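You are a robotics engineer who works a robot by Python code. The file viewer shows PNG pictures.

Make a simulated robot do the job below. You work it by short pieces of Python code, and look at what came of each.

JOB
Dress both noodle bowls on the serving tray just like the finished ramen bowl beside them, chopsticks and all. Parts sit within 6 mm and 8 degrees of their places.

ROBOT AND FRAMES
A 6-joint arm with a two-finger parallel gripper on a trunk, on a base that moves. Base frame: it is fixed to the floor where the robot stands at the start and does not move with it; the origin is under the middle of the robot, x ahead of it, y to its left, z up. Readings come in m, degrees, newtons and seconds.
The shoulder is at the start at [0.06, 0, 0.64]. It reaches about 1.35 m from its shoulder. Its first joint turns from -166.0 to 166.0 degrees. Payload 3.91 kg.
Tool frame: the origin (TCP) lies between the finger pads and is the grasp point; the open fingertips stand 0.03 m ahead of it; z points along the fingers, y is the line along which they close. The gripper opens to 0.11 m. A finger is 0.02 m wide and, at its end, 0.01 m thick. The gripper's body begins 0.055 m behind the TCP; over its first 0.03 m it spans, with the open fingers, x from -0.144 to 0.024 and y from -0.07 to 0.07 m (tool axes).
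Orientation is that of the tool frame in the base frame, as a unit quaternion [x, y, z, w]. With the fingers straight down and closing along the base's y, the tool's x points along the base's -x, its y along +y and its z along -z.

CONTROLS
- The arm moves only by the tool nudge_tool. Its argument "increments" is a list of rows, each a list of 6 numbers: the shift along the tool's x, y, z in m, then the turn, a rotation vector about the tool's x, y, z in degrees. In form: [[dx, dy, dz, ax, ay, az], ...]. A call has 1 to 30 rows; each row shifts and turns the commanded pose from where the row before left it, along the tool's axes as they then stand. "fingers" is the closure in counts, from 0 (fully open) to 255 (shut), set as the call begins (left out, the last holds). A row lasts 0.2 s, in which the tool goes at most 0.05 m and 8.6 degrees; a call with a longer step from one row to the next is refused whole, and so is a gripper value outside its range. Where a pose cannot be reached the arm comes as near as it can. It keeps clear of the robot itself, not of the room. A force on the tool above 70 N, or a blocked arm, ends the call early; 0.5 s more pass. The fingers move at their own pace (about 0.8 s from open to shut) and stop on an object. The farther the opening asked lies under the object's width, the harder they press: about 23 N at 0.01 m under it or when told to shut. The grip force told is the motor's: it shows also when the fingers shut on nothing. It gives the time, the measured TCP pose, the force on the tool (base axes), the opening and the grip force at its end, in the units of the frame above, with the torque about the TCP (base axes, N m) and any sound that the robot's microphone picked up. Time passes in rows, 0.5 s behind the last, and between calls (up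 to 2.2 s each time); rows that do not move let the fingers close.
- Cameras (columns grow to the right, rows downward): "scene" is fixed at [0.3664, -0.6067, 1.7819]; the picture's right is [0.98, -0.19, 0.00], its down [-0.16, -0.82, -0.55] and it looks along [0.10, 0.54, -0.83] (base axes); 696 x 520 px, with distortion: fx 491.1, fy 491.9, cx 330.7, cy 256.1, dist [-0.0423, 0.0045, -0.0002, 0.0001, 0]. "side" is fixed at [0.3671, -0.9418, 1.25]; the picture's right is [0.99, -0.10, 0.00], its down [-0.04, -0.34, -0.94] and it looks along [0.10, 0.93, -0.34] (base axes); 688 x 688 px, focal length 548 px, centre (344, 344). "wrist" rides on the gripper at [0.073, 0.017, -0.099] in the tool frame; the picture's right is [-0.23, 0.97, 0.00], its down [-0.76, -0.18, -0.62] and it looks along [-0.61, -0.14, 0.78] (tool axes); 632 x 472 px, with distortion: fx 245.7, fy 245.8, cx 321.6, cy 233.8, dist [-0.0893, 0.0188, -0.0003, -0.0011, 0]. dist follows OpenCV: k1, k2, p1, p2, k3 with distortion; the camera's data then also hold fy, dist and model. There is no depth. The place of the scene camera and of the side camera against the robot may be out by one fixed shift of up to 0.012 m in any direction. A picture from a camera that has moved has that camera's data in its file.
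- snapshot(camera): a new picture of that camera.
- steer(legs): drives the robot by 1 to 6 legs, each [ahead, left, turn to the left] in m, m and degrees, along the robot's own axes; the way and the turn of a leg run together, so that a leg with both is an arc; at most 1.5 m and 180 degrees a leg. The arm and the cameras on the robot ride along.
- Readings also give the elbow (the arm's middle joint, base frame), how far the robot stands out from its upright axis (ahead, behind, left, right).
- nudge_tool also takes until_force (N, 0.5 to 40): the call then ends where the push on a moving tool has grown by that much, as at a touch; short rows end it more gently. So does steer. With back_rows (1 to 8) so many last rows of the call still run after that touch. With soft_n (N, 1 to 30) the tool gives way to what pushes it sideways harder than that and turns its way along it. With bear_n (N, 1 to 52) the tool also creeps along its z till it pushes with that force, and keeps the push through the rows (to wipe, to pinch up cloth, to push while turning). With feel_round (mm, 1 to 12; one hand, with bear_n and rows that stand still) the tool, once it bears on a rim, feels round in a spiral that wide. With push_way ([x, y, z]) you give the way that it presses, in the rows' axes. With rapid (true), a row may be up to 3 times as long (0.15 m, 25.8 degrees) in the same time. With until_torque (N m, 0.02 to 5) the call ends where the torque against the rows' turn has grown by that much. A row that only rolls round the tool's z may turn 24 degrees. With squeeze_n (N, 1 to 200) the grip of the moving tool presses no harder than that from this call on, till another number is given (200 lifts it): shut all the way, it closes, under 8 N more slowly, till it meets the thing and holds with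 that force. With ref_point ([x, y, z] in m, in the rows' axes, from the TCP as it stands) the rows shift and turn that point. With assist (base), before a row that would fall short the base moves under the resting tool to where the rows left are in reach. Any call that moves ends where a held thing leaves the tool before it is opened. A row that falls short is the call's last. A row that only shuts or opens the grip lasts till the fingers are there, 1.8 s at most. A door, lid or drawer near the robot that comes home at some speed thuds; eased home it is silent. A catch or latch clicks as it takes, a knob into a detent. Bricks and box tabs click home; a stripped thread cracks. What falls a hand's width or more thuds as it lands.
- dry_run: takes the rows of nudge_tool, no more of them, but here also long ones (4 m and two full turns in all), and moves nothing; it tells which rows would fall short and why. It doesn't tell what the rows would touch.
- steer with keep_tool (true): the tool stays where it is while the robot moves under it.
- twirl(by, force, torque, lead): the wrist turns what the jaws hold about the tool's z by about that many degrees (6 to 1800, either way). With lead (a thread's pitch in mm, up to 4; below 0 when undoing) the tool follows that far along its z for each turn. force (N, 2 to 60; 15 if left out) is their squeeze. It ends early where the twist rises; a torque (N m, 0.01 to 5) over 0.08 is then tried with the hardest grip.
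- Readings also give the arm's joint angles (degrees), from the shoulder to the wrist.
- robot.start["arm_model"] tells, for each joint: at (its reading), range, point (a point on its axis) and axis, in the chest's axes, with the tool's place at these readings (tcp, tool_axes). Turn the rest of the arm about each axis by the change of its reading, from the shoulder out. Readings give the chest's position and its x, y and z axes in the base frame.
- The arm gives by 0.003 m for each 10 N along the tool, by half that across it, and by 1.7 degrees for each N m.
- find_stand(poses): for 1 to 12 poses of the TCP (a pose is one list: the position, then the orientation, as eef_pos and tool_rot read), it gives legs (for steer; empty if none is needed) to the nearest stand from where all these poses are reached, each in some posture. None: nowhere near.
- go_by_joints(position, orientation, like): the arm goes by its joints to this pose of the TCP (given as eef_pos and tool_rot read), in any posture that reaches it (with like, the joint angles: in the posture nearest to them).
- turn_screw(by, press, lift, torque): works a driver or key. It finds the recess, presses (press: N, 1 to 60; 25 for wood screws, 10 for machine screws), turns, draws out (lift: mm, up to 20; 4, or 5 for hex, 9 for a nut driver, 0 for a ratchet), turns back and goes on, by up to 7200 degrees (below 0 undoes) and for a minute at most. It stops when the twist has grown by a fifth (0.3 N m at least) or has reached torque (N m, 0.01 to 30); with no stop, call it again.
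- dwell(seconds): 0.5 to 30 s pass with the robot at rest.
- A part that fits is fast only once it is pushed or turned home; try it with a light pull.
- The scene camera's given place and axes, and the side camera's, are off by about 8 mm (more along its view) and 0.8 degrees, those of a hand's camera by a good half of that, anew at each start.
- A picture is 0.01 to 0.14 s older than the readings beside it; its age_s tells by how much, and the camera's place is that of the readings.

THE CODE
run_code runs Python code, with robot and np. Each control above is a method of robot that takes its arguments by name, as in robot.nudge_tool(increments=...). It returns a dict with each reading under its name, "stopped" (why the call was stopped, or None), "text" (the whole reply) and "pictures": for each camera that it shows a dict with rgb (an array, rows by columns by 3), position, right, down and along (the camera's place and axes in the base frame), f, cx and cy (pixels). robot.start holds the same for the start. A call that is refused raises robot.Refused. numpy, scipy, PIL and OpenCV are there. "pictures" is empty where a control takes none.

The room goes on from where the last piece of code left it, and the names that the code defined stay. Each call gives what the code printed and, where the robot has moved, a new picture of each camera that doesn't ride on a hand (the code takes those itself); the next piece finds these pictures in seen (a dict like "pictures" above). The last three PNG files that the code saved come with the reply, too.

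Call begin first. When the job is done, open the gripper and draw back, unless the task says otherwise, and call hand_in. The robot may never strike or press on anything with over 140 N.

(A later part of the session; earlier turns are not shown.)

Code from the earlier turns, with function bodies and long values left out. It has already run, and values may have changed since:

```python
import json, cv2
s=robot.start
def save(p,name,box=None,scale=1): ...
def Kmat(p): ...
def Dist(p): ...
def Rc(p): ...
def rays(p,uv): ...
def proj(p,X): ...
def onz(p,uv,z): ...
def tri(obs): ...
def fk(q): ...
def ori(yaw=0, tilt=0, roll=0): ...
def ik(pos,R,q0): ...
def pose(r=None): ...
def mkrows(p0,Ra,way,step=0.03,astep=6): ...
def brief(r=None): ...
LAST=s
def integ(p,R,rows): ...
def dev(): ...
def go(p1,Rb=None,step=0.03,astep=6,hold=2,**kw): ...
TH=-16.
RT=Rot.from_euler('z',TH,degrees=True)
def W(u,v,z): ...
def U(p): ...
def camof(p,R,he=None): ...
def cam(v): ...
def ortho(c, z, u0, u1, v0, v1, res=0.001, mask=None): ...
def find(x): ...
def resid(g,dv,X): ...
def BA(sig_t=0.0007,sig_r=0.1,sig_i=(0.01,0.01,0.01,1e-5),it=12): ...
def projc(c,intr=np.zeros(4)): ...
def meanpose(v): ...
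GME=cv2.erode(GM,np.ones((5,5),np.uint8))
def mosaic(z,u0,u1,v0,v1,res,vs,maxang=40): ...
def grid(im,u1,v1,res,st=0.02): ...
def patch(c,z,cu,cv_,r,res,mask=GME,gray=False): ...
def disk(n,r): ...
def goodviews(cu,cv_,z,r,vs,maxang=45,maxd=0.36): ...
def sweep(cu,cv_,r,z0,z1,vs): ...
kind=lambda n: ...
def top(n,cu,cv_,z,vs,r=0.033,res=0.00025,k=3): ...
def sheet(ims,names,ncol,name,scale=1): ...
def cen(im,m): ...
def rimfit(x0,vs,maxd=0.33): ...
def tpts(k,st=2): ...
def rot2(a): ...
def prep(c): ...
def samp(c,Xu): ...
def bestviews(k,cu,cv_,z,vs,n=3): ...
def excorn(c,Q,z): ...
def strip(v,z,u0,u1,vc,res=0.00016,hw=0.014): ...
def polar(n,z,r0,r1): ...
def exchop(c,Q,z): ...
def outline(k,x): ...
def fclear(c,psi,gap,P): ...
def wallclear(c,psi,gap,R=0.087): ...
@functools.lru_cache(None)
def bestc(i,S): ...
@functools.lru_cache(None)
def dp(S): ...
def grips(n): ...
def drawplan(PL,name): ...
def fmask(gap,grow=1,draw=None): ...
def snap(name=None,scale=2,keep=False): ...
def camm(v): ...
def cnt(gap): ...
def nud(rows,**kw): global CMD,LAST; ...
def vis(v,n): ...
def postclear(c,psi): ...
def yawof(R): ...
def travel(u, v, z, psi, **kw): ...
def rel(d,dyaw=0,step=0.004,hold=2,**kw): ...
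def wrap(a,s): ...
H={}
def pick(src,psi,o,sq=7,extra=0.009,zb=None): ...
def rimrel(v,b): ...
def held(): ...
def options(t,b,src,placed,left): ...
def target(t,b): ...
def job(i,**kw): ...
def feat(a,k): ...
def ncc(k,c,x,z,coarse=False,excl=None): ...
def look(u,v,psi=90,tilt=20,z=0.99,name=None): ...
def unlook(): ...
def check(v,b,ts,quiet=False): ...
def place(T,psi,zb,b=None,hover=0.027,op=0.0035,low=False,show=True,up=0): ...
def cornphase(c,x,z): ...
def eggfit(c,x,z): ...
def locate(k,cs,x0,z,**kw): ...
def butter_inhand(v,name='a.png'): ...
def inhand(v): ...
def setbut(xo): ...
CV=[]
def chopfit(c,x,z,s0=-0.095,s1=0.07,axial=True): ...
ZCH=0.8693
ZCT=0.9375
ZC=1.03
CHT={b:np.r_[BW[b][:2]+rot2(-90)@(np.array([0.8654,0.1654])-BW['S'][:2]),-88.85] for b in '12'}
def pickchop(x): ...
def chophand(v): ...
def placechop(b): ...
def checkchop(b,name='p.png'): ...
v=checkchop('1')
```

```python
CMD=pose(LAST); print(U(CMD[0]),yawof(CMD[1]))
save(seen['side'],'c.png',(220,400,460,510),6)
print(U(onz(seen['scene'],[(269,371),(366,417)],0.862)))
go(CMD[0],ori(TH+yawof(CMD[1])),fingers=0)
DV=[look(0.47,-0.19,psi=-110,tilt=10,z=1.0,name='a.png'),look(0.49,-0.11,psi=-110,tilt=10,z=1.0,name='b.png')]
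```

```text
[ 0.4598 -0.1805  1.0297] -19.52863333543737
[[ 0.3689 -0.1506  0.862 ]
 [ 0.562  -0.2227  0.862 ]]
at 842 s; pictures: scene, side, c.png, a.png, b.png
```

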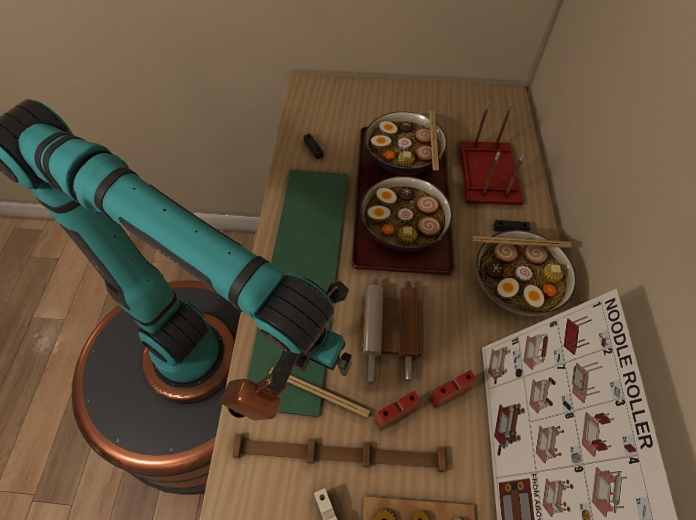

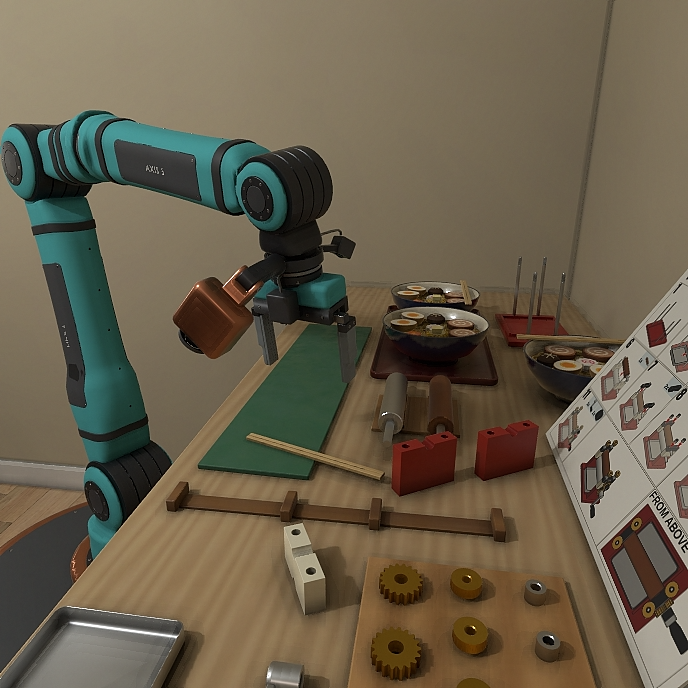

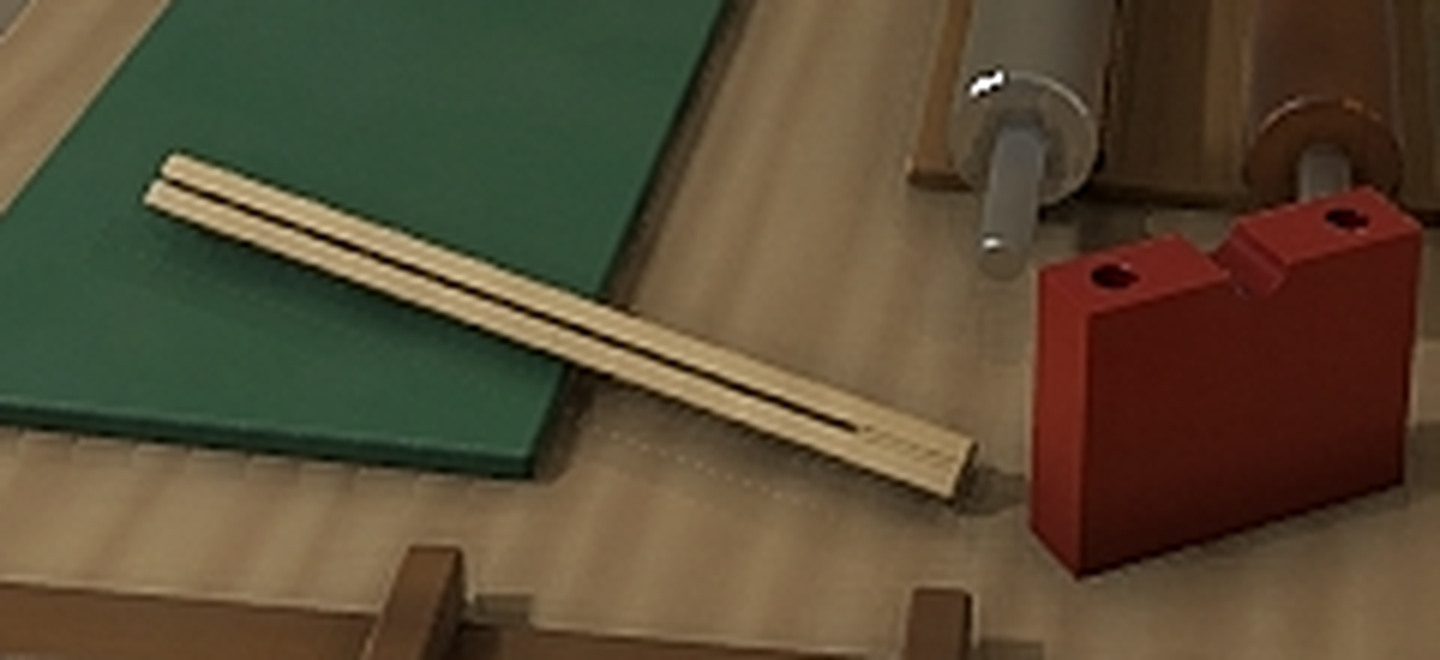

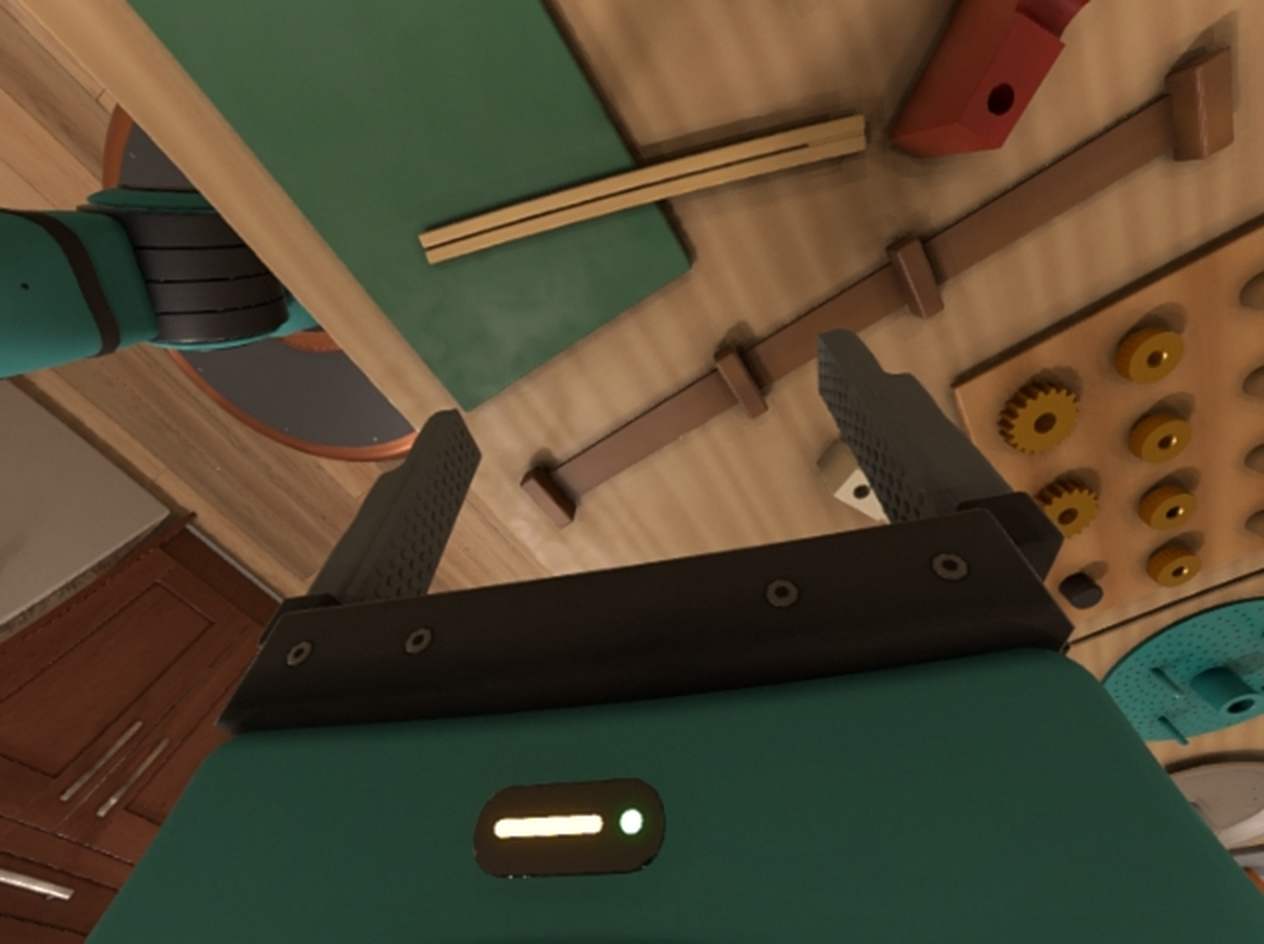

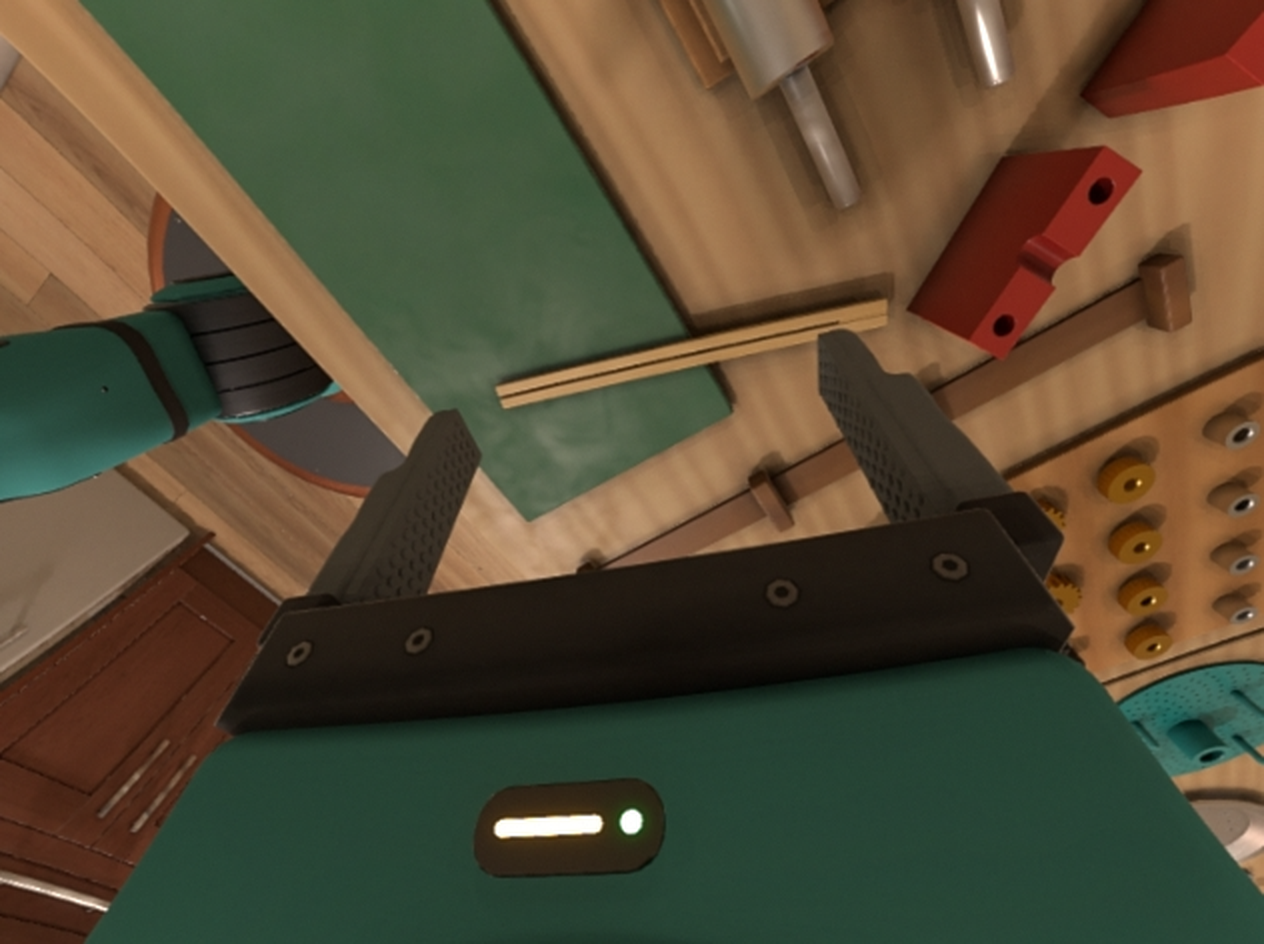

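```python
for z in (0.861,0.863,0.865): print(z,[chopfit(camm(v),(0.468,-0.188,-17),z) for v in DV])
v3=look(0.53,-0.205,psi=-110,tilt=10,z=0.975); DV.append(v3)
def chopstrip(c,x,z,res=0.00015,hw=0.02,s0=-0.115,s1=0.115):
    ss=np.arange(s0,s1,res); ll=np.arange(hw,-hw,-res); L,S_=np.meshgrid(ll,ss,indexing='ij')
    Q=np.c_[S_.ravel(),L.ravel()]@rot2(x[2]).T+x[:2]; uv=proj(c,RT.apply(np.c_[Q,np.full(len(Q),z)])).astype(np.float32)
    return cv2.remap(c['rgb'],uv[:,0].reshape(L.shape),uv[:,1].reshape(L.shape),cv2.INTER_CUBIC)
im,m,_,_=ortho(cam(DV[0]),0.8627,0.34,0.60,-0.26,-0.11,0.00025,GME); save(grid(im,0.60,-0.11,0.00025),'a.png')
```

```text
0.861 [(array([  0.4784,  -0.1913, -18.7534]), {'n': 55, 'res': 0.1, 'ax': True}), (array([  0.4676,  -0.1894, -18.6432]), {'n': 51, 'res': 0.13})]
0.863 [(array([  0.4778,  -0.1911, -18.7616]), {'n': 55, 'res': 0.1, 'ax': True}), (array([  0.4678,  -0.1888, -18.5441]), {'n': 51, 'res': 0.12})]
0.865 [(array([  0.4772,  -0.1909, -18.7545]), {'n': 55, 'res': 0.1, 'ax': True}), (array([  0.4679,  -0.1882, -18.6164]), {'n': 51, 'res': 0.1})]
at 844 s; pictures: scene, side, a.png
```

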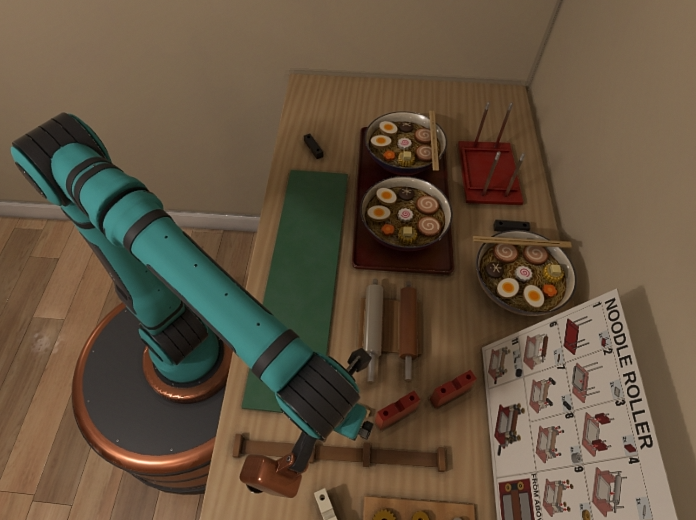

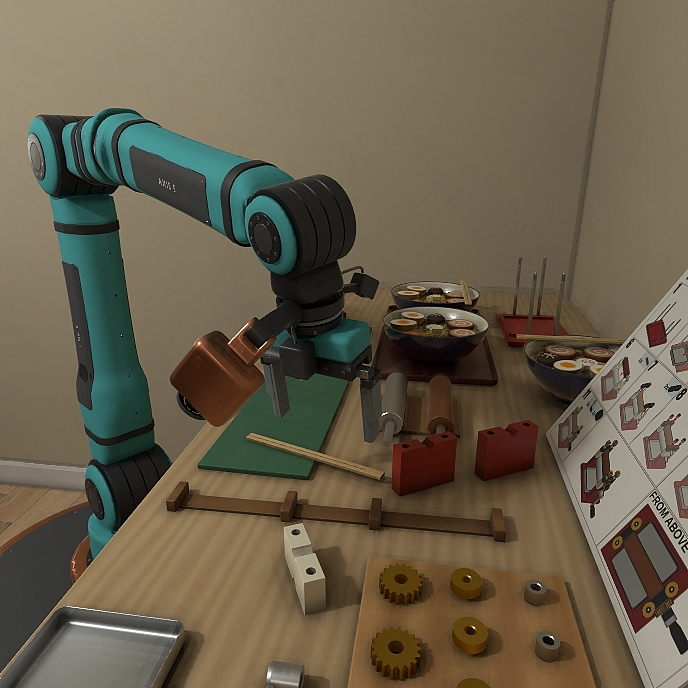

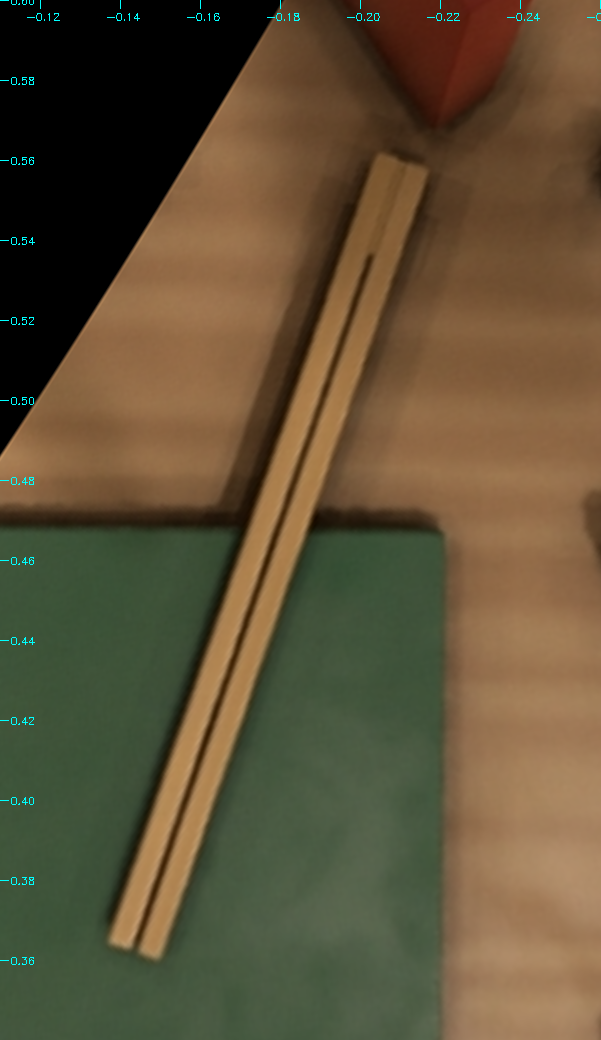

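```python
for z in (0.862,0.863): print(z,[chopfit(camm(v),(0.461,-0.1774,-18.6),z) for v in DV])
xd=chopfit(camm(DV[0]),(0.461,-0.1774,-18.6),0.8627)[0]
save(np.vstack([chopstrip(cam(DV[0]),xd,0.8627,hw=0.012),chopstrip(cam(DV[2]),xd,0.8627,hw=0.012),chopstrip(cam(CV[0]),np.array([0.3913,-0.2902,1.8]),ZCH,hw=0.012),chopstrip(cam(CV[2]),np.array([0.6274,-0.2831,1.8]),ZCH,hw=0.012)]),'a.png')
print(U(tri([(cam(DV[0]),(446,71)),(cam(DV[1]),(455,155.5))])[0]))
save(np.hstack([seen['scene']['rgb'][360:440,360:490],s['pictures']['scene']['rgb'][360:440,360:490]]),'b.png',None,5)
```

```text
0.862 [(array([  0.4605,  -0.1769, -18.8181]), {'n': 55, 'res': 0.0, 'ax': True}), (array([  0.461 ,  -0.1785, -18.8001]), {'n': 55, 'res': 0.1, 'ax': True}), (array([  0.4604,  -0.177 , -18.8646]), {'n': 55, 'res': 0.0, 'ax': True})]
0.863 [(array([  0.4602,  -0.1768, -18.8268]), {'n': 55, 'res': 0.0, 'ax': True}), (array([  0.4609,  -0.1782, -18.8106]), {'n': 55, 'res': 0.1, 'ax': True}), (array([  0.4604,  -0.1771, -18.8603]), {'n': 55, 'res': 0.0, 'ax': True})]
[ 0.5739 -0.2225  0.8522]
at 844 s; pictures: a.png, b.png
```

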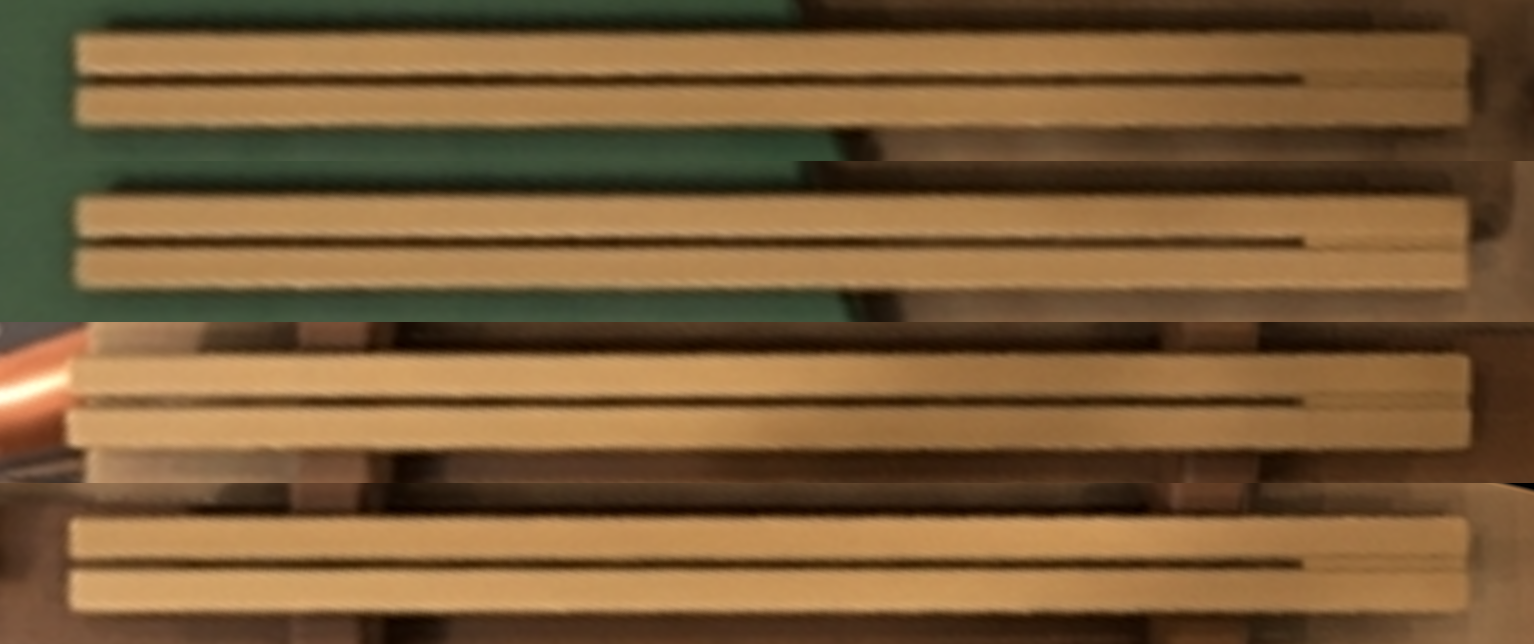

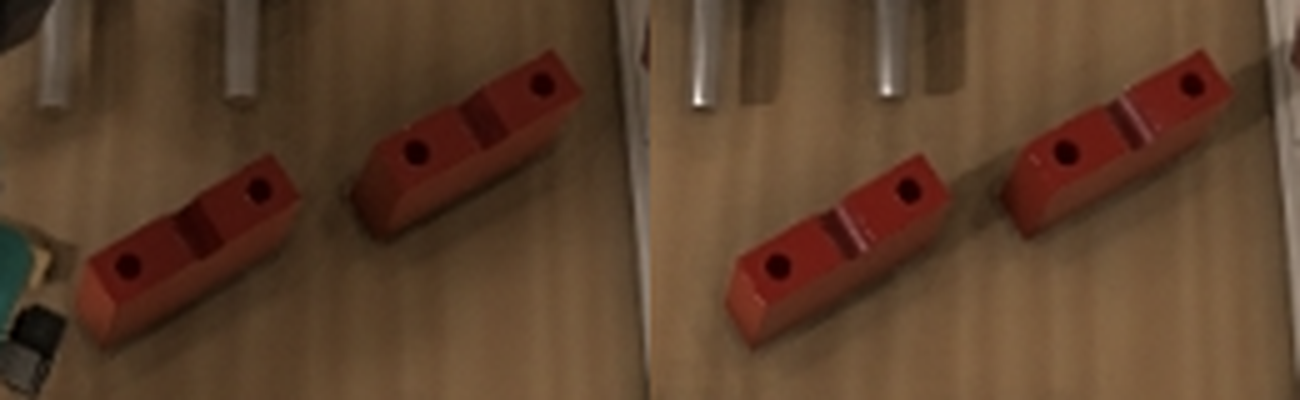

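```python
top_red=U(tri([(cam(DV[0]),(500,49.5)),(cam(DV[1]),(502,162.5))])[0]); print('red block top',top_red); assert top_red[2]<0.925
unlook()
xd=np.array([0.4605,-0.1772,-18.83]); ZD=0.8618; SO=0.031
gc=xd[:2]+rot2(xd[2])@[SO,0]; zg=0.8835
travel(*gc,0.925,xd[2],fingers=cnt(0.022))
def fixd():
    v=snap('h.png'); me=U(v['fit'][0]); y,info=chopfit(camm(v),xd,ZD,-0.06,0.045,False); g_=y[:2]+rot2(xd[2])@[SO,0]
    print('seen',((y-xd)*[1e3,1e3,1]).round(1),info,'tool off',((me[:2]-g_)*1e3).round(1),me[2]); assert np.linalg.norm(y[:2]-xd[:2])<0.003
    return np.r_[g_-me[:2],zg-me[2]]
d=fixd(); rel([d[0],d[1],0],hold=0)
r=rel([0,0,d[2]+0.012],hold=1,until_force=3); assert not r['stopped']
d=fixd(); rel([d[0],d[1],0],step=0.001,hold=0)
r=rel([0,0,d[2]-0.003],step=0.0006,hold=0,until_force=2); print(brief())
```

```text
red block top [ 0.5863 -0.2208  0.9146]
seen [-0.1 -0.3 -0.2] {'n': 35, 'res': 0.0} tool off [ 1.5 -1.3] 0.9256979538220141
seen [ 0.1  0.2 -0. ] {'n': 35, 'res': 0.0} tool off [-0.2  1.9] 0.8939489523204491
pos [ 0.4179 -0.3152  0.8809] rpy [  0.11   0.03 -34.66] F [-0.2, -0.8, -0.5] gap 0.0219 grip 0.0 stop None
at 859 s; pictures: scene, side, h.png
```

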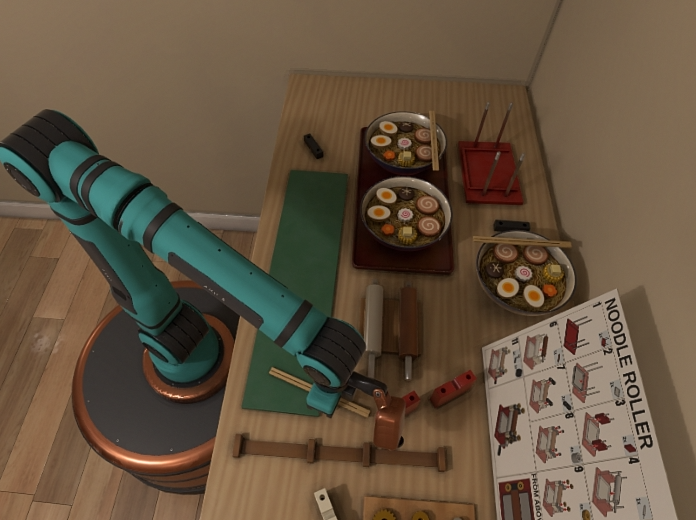

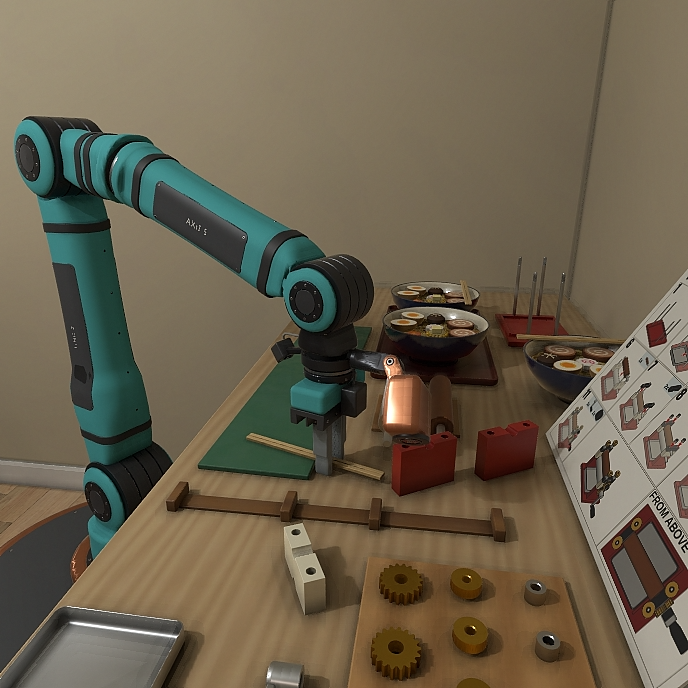

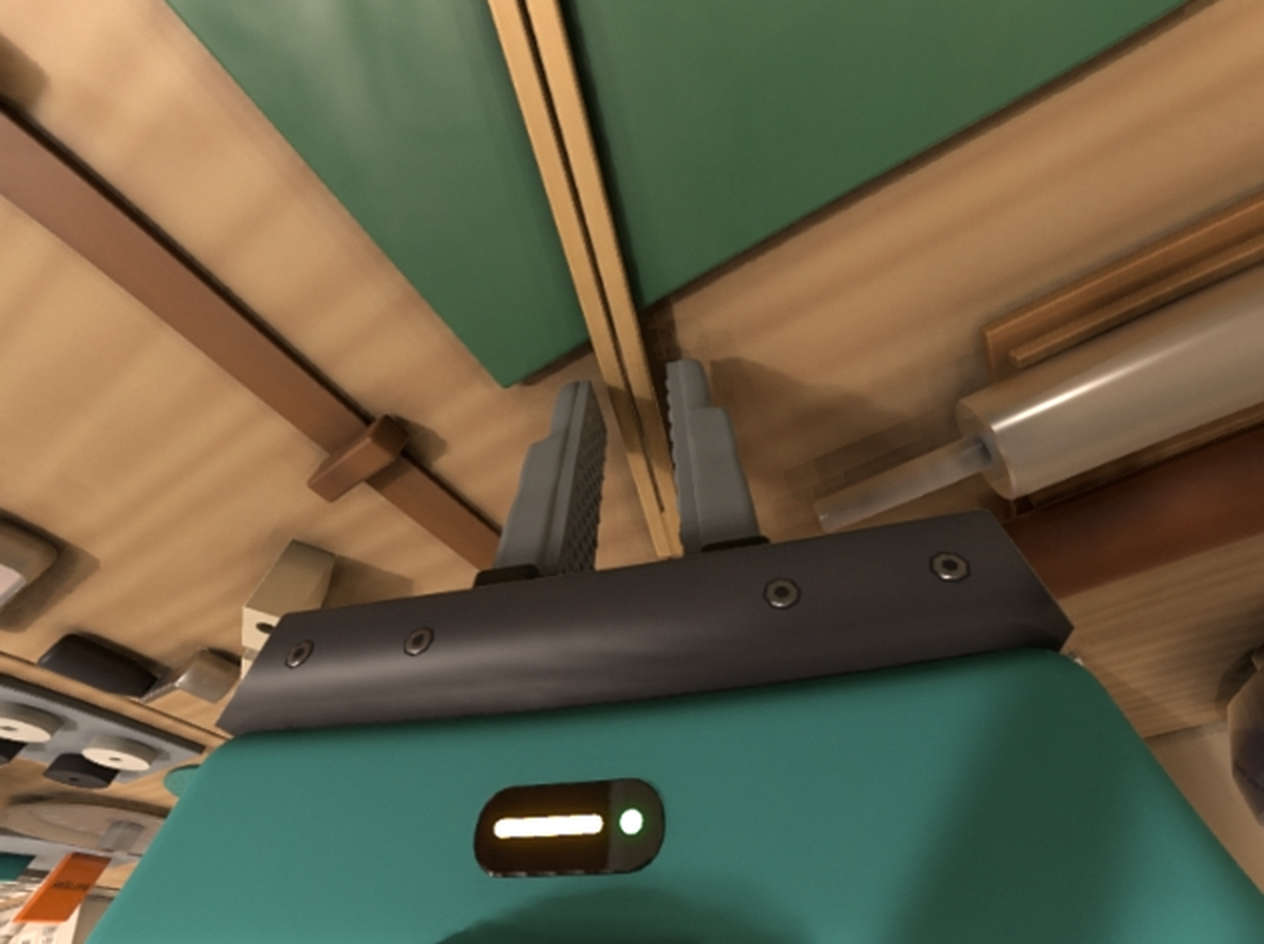

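```python
rel([0,0,0.001])
v0=snap(); r=nud([[0.]*6]*6,fingers=255,squeeze_n=7); v=snap()
me=U((v['fit'][0]+v0['fit'][0])/2); print('grip',r['finger_gap'],r['grasp_force'],r['wrist_force'],me)
H.clear(); H.update(k='chop',dz=ZD-me[2],ax=((xd[:2]-me[:2])@rot2(xd[2]))[0]); chophand(v)
r=rel([0,0,0.012],step=0.0015); H['gap']=r['finger_gap']; print(brief())
chophand(snap()); r=robot.dwell(seconds=8); LAST=r; print(brief()); chophand(snap('h.png'))
```

```text
grip 0.0135 6.7 [-0.5, 0.2, -0.8] [ 0.4892 -0.1872  0.8825]
  in hand [-0.  -0.5] -0.2 {'n': 32, 'res': 0.0} axial -30.4 gap 0.0135
pos [ 0.4192 -0.3158  0.8926] rpy [ -0.14   0.08 -34.55] F [0.4, -0.3, -0.3] gap 0.0135 grip 6.1 stop None
  in hand [-0.  -0.6] -0.1 {'n': 30, 'res': 0.0} axial -30.4 gap 0.0135
pos [ 0.4192 -0.3158  0.8925] rpy [ -0.14   0.08 -34.55] F [-1.0, -0.5, -0.3] gap 0.0135 grip 6.1 stop None
  in hand [-0.  -0.6] -0.09 {'n': 30, 'res': 0.1} axial -30.4 gap 0.0135
at 872 s; pictures: scene, side, h.png
```

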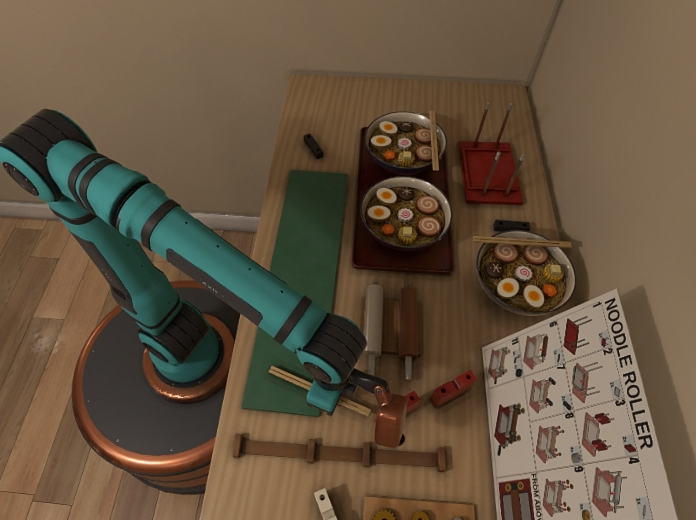

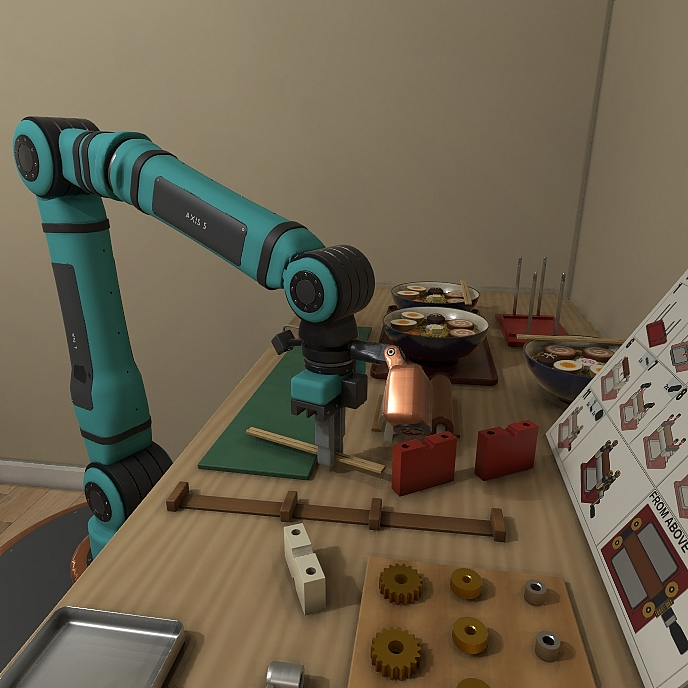

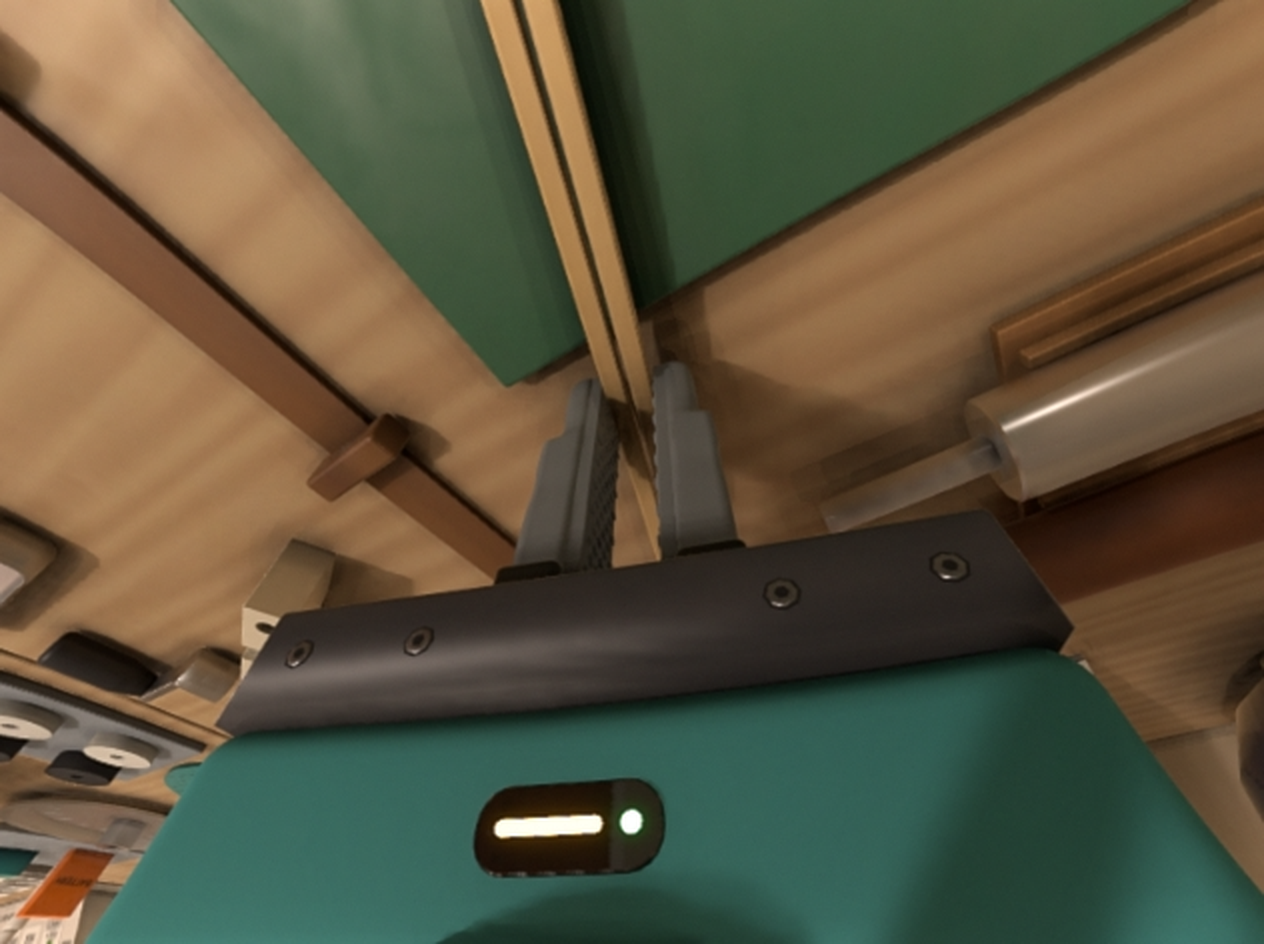

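```python
xr=np.array([0.3935,-0.2901,1.8]); c=xr[:2]-rot2(xr[2])@[H['ax'],0]; zg=0.8690-H['dz']
rel([0,0,0.012],step=0.003)
go(W(*c,0.905),ori(TH+xr[2]),step=0.006,astep=1.5); chophand(v:=snap()); me=U(v['fit'][0]); print(me[:2]-c)
rel(np.r_[c-me[:2],0],hold=0); r=rel([0,0,zg+0.005-me[2]],step=0.002,hold=0,until_force=2); assert not r['stopped']
r=rel([0,0,-0.009],step=0.0005,hold=0,until_force=2); print(brief(),zg); assert r['stopped']
r=nud([[0.]*6]*4,fingers=cnt(0.022)); rel([0,0,0.016],step=0.002); rel([0,0,0.03],step=0.008)
v=look(0.40,-0.31,psi=-90,tilt=10,z=0.99,name='a.png'); xr2,info=chopfit(camm(v),xr,0.869); print(xr2,info)
```

```text
in hand [ 0.  -0.5] 0.02 {'n': 32, 'res': 0.0} axial -30.4 gap 0.0135
[ 0.001  -0.0008]
pos [ 0.3268 -0.3931  0.8911] rpy [ -0.01   0.11 -14.36] F [0.1, -0.1, 1.3] gap 0.0135 grip 6.4 stop stopped in row 12: the force on the tool changed by as much as was asked; the commanded pose now lies on the row's line, as far along as the tool got 0.8897404512018485
[ 0.395  -0.289   1.6513] {'n': 55, 'res': 0.0, 'ax': True}
at 894 s; pictures: scene, side, a.png
```

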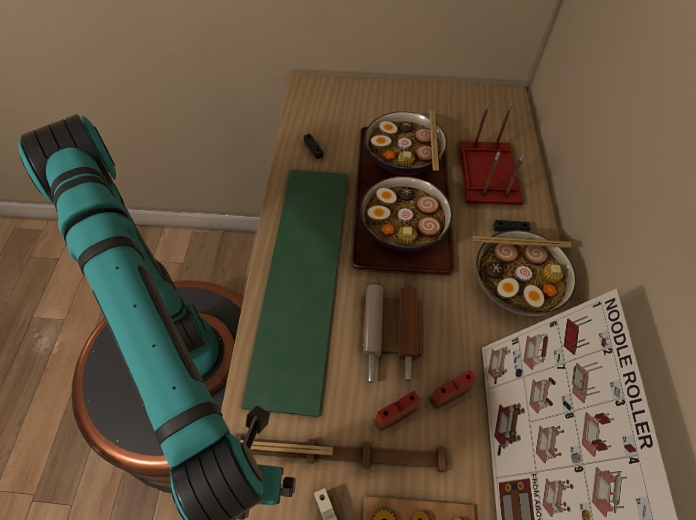

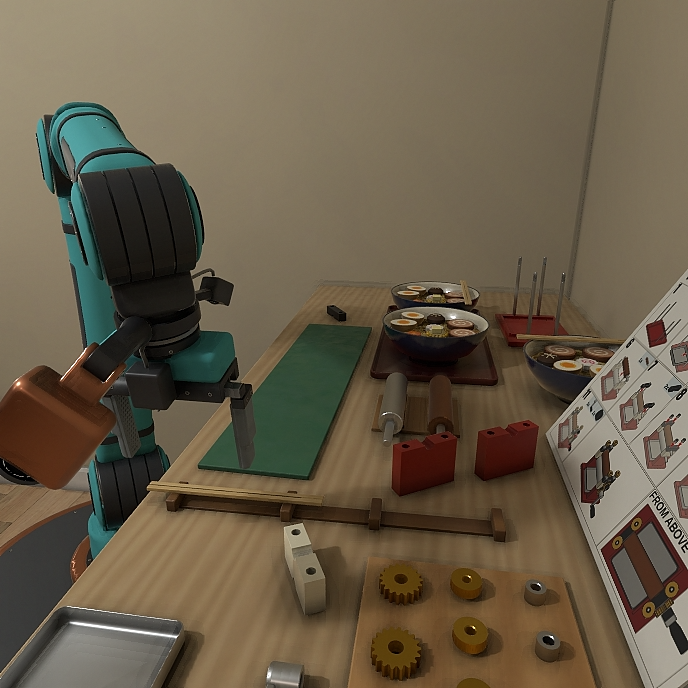

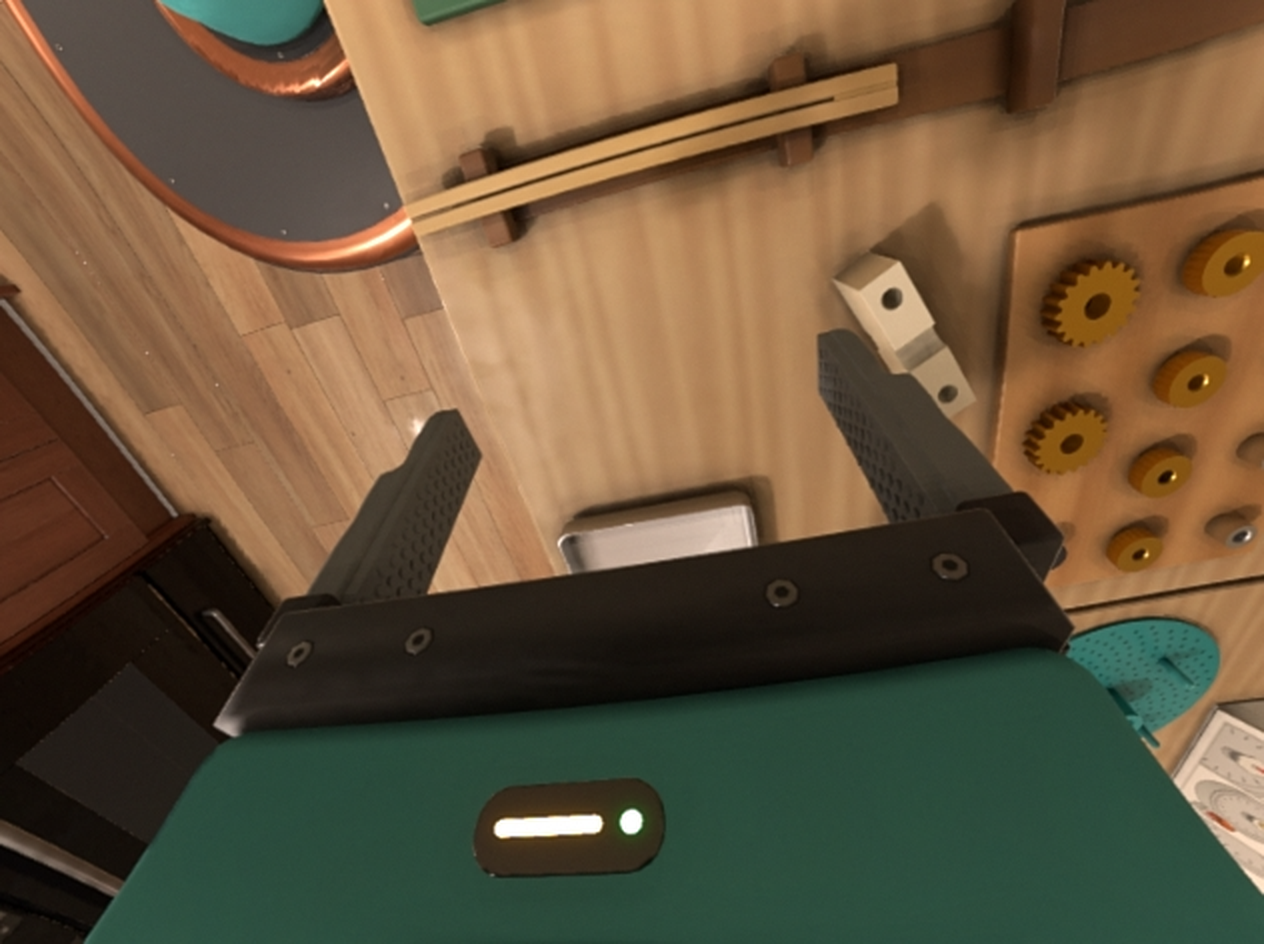

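```python
def pickchop(x,zg=0.8888,sq=7):
    x=np.array(x)
    travel(x[0],x[1],0.935,x[2],fingers=cnt(0.026))
    def fix():
        v=snap(); me=U(v['fit'][0]); y,info=chopfit(camm(v),x,ZCH,-0.095,0.02,False); print('seen',((y-x)*[1e3,1e3,1]).round(1),info,'tool off',((me[:2]-y[:2])*1e3).round(1))
        assert np.linalg.norm(y[:2]-x[:2])<0.003
        return np.r_[y[:2]-me[:2],zg-me[2]]
    d=fix(); rel([d[0],d[1],0],hold=0)
    r=rel([0,0,d[2]+0.004],hold=1,until_force=3); assert not r['stopped']
    d=fix(); r=rel(d,step=0.001,hold=1,until_force=2); assert not r['stopped']
    v0=snap(); r=nud([[0.]*6]*6,fingers=255,squeeze_n=sq); v=snap()
    me=U((v['fit'][0]+v0['fit'][0])/2); print('grip',r['finger_gap'],r['grasp_force'],r['wrist_force'],me)
    H.clear(); H.update(k='chop',dz=ZCH-me[2],ax=((x[:2]-me[:2])@rot2(x[2]))[0])
    r=rel([0,0,0.022],step=0.002); H['gap']=r['finger_gap']; assert not r['stopped']
    chophand(snap())
unlook(); pickchop(xr2)
go(W(0.41,-0.10,0.908),step=0.008); chophand(snap())
go(W(0.41,-0.05,0.905),ori(TH-88.85),step=0.008,astep=2); chophand(snap())
go(W(0.42,0.23,0.905),step=0.008); chophand(snap('h.png')); print(brief())
```

```text
seen [ 0.  -0.1 -0. ] {'n': 39, 'res': 0.1} tool off [ 0.9 -0.2]
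seen [ 0.  -0.1  0.1] {'n': 39, 'res': 0.1} tool off [-0.2  0.5]
grip 0.0134 6.6 [0.0, -0.6, 0.2] [ 0.3951 -0.289   0.8884]
  in hand [-0.  -0.5] 0.06 {'n': 27, 'res': 0.1} axial -0.1 gap 0.0134
  in hand [ 0.  -0.5] 0.0 {'n': 28, 'res': 0.0} axial -0.1 gap 0.0134
  in hand [-0.  -0.4] 0.09 {'n': 31, 'res': 0.1} axial -0.1 gap 0.0134
  in hand [ 0.  -0.3] 0.16 {'n': 31, 'res': 0.1} axial -0.1 gap 0.0134
pos [0.4649 0.1071 0.8997] rpy [  -0.21   -0.27 -104.79] F [0.1, -0.3, -0.5] gap 0.0134 grip 6.3 stop None
at 935 s; pictures: scene, side, h.png
```

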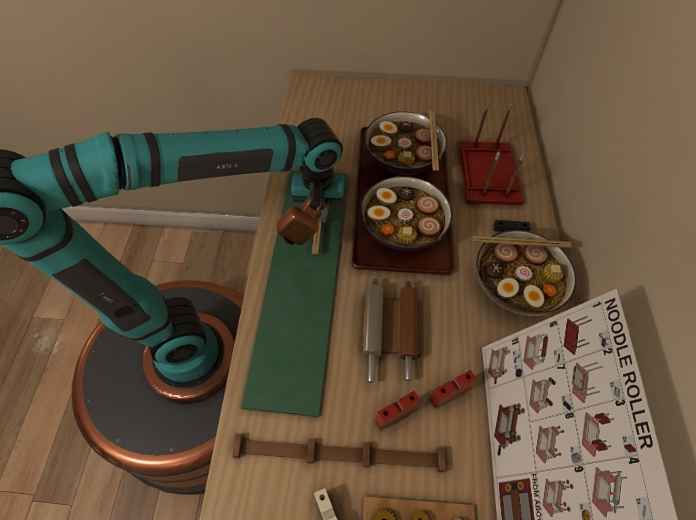

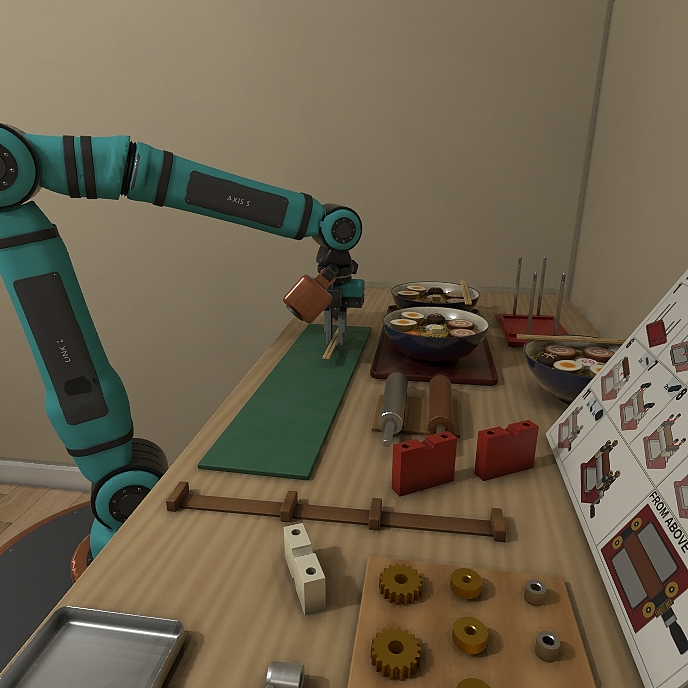

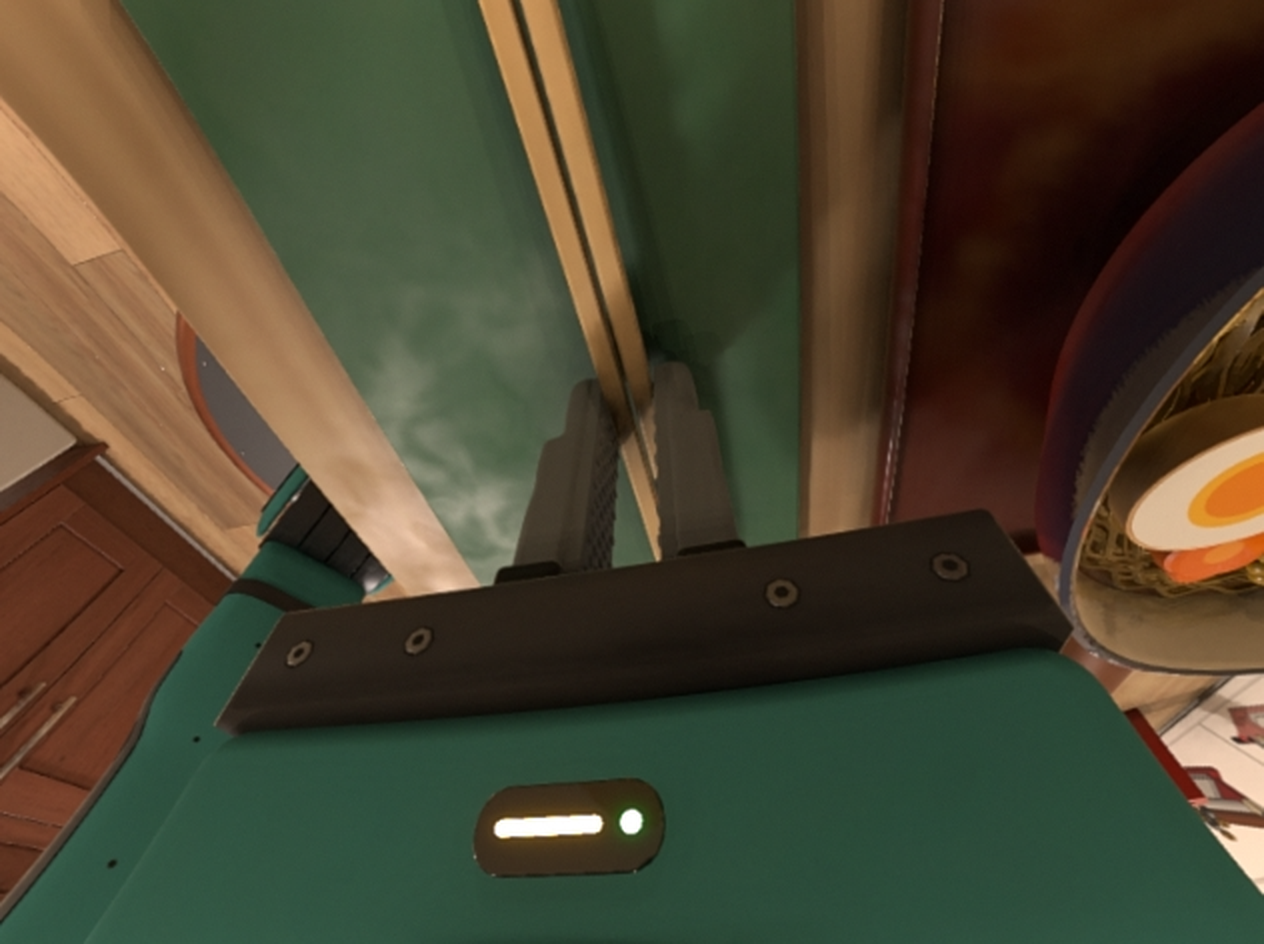

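```python
v=snap(); CMD=(v['fit'][0].copy(),CMD[1])
b='1'; T=CHT[b]; psi=T[2]; c=T[:2]-rot2(psi)@[H['ax'],-0.0004]; zg=ZCT-H['dz']
go(W(0.42,c[1],0.988),step=0.006); print(brief())
go(W(*c,0.988),step=0.007); print(brief())
def fix():
    v=snap('h.png'); chophand(v); me=U(v['fit'][0]); e,n=rimrel(v,b); print('  rim off',(e*1e3).round(1),n,'tool off',((me[:2]-c-e)*1e3).round(1))
    assert np.linalg.norm(e)<0.0035
    return np.r_[c+e-me[:2],0],psi-yawof(v['fit'][1]),me
d,dy,me=fix(); rel(d,dy,hold=0)
r=rel([0,0,zg+0.005-me[2]],step=0.002,hold=1,until_force=3); assert not r['stopped'],r['text']
d,dy,me=fix(); rel(d,0,step=0.001,hold=0)
r=rel([0,0,zg-0.004-me[2]],step=0.0005,hold=0,until_force=2)
v=snap(); me=U(v['fit'][0]); print('  down: touch',bool(r['stopped']),'height',round((me[2]-zg)*1e3,1),'F',r['wrist_force'])
assert r['stopped'] and me[2]-zg<0.003
r=nud([[0.]*6]*4,fingers=cnt(LAST['finger_gap']+0.006)); print('  open',r['finger_gap'],r['wrist_force'])
rel([0,0,0.018],step=0.002,hold=0); rel([0,0,0.036],step=0.008)
v=checkchop('1'); check(v,'1',['eggA','eggB','car','nar','mush']);
```

```text
pos [0.4684 0.107  0.9895] rpy [  -0.21   -0.27 -104.79] F [0.6, 0.5, -0.1] gap 0.0134 grip 6.5 stop None
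pos [0.7261 0.0347 0.9885] rpy [   0.11   -0.23 -104.79] F [-0.2, 0.1, 1.1] gap 0.0134 grip 6.8 stop None
  in hand [-0.  -0.6] -0.5 {'n': 31, 'res': 0.14} axial -0.1 gap 0.0134
  rim off [0.3 0.5] 87 tool off [3.9 2.9]
  in hand [-0.  -0.1] -0.14 {'n': 32, 'res': 0.15} axial -0.1 gap 0.0134
  rim off [-0.5  0.5] 78 tool off [-0.3 -0.4]
  down: touch True height 3.6 F [-0.2, -0.4, 0.7]
Traceback (most recent call last):
  File "code64", line 15, in <module>
    assert r['stopped'] and me[2]-zg<0.003
           ^^^^^^^^^^^^^^^^^^^^^^^^^^^^^^^
AssertionError
at 954 s; pictures: scene, side, h.png
```

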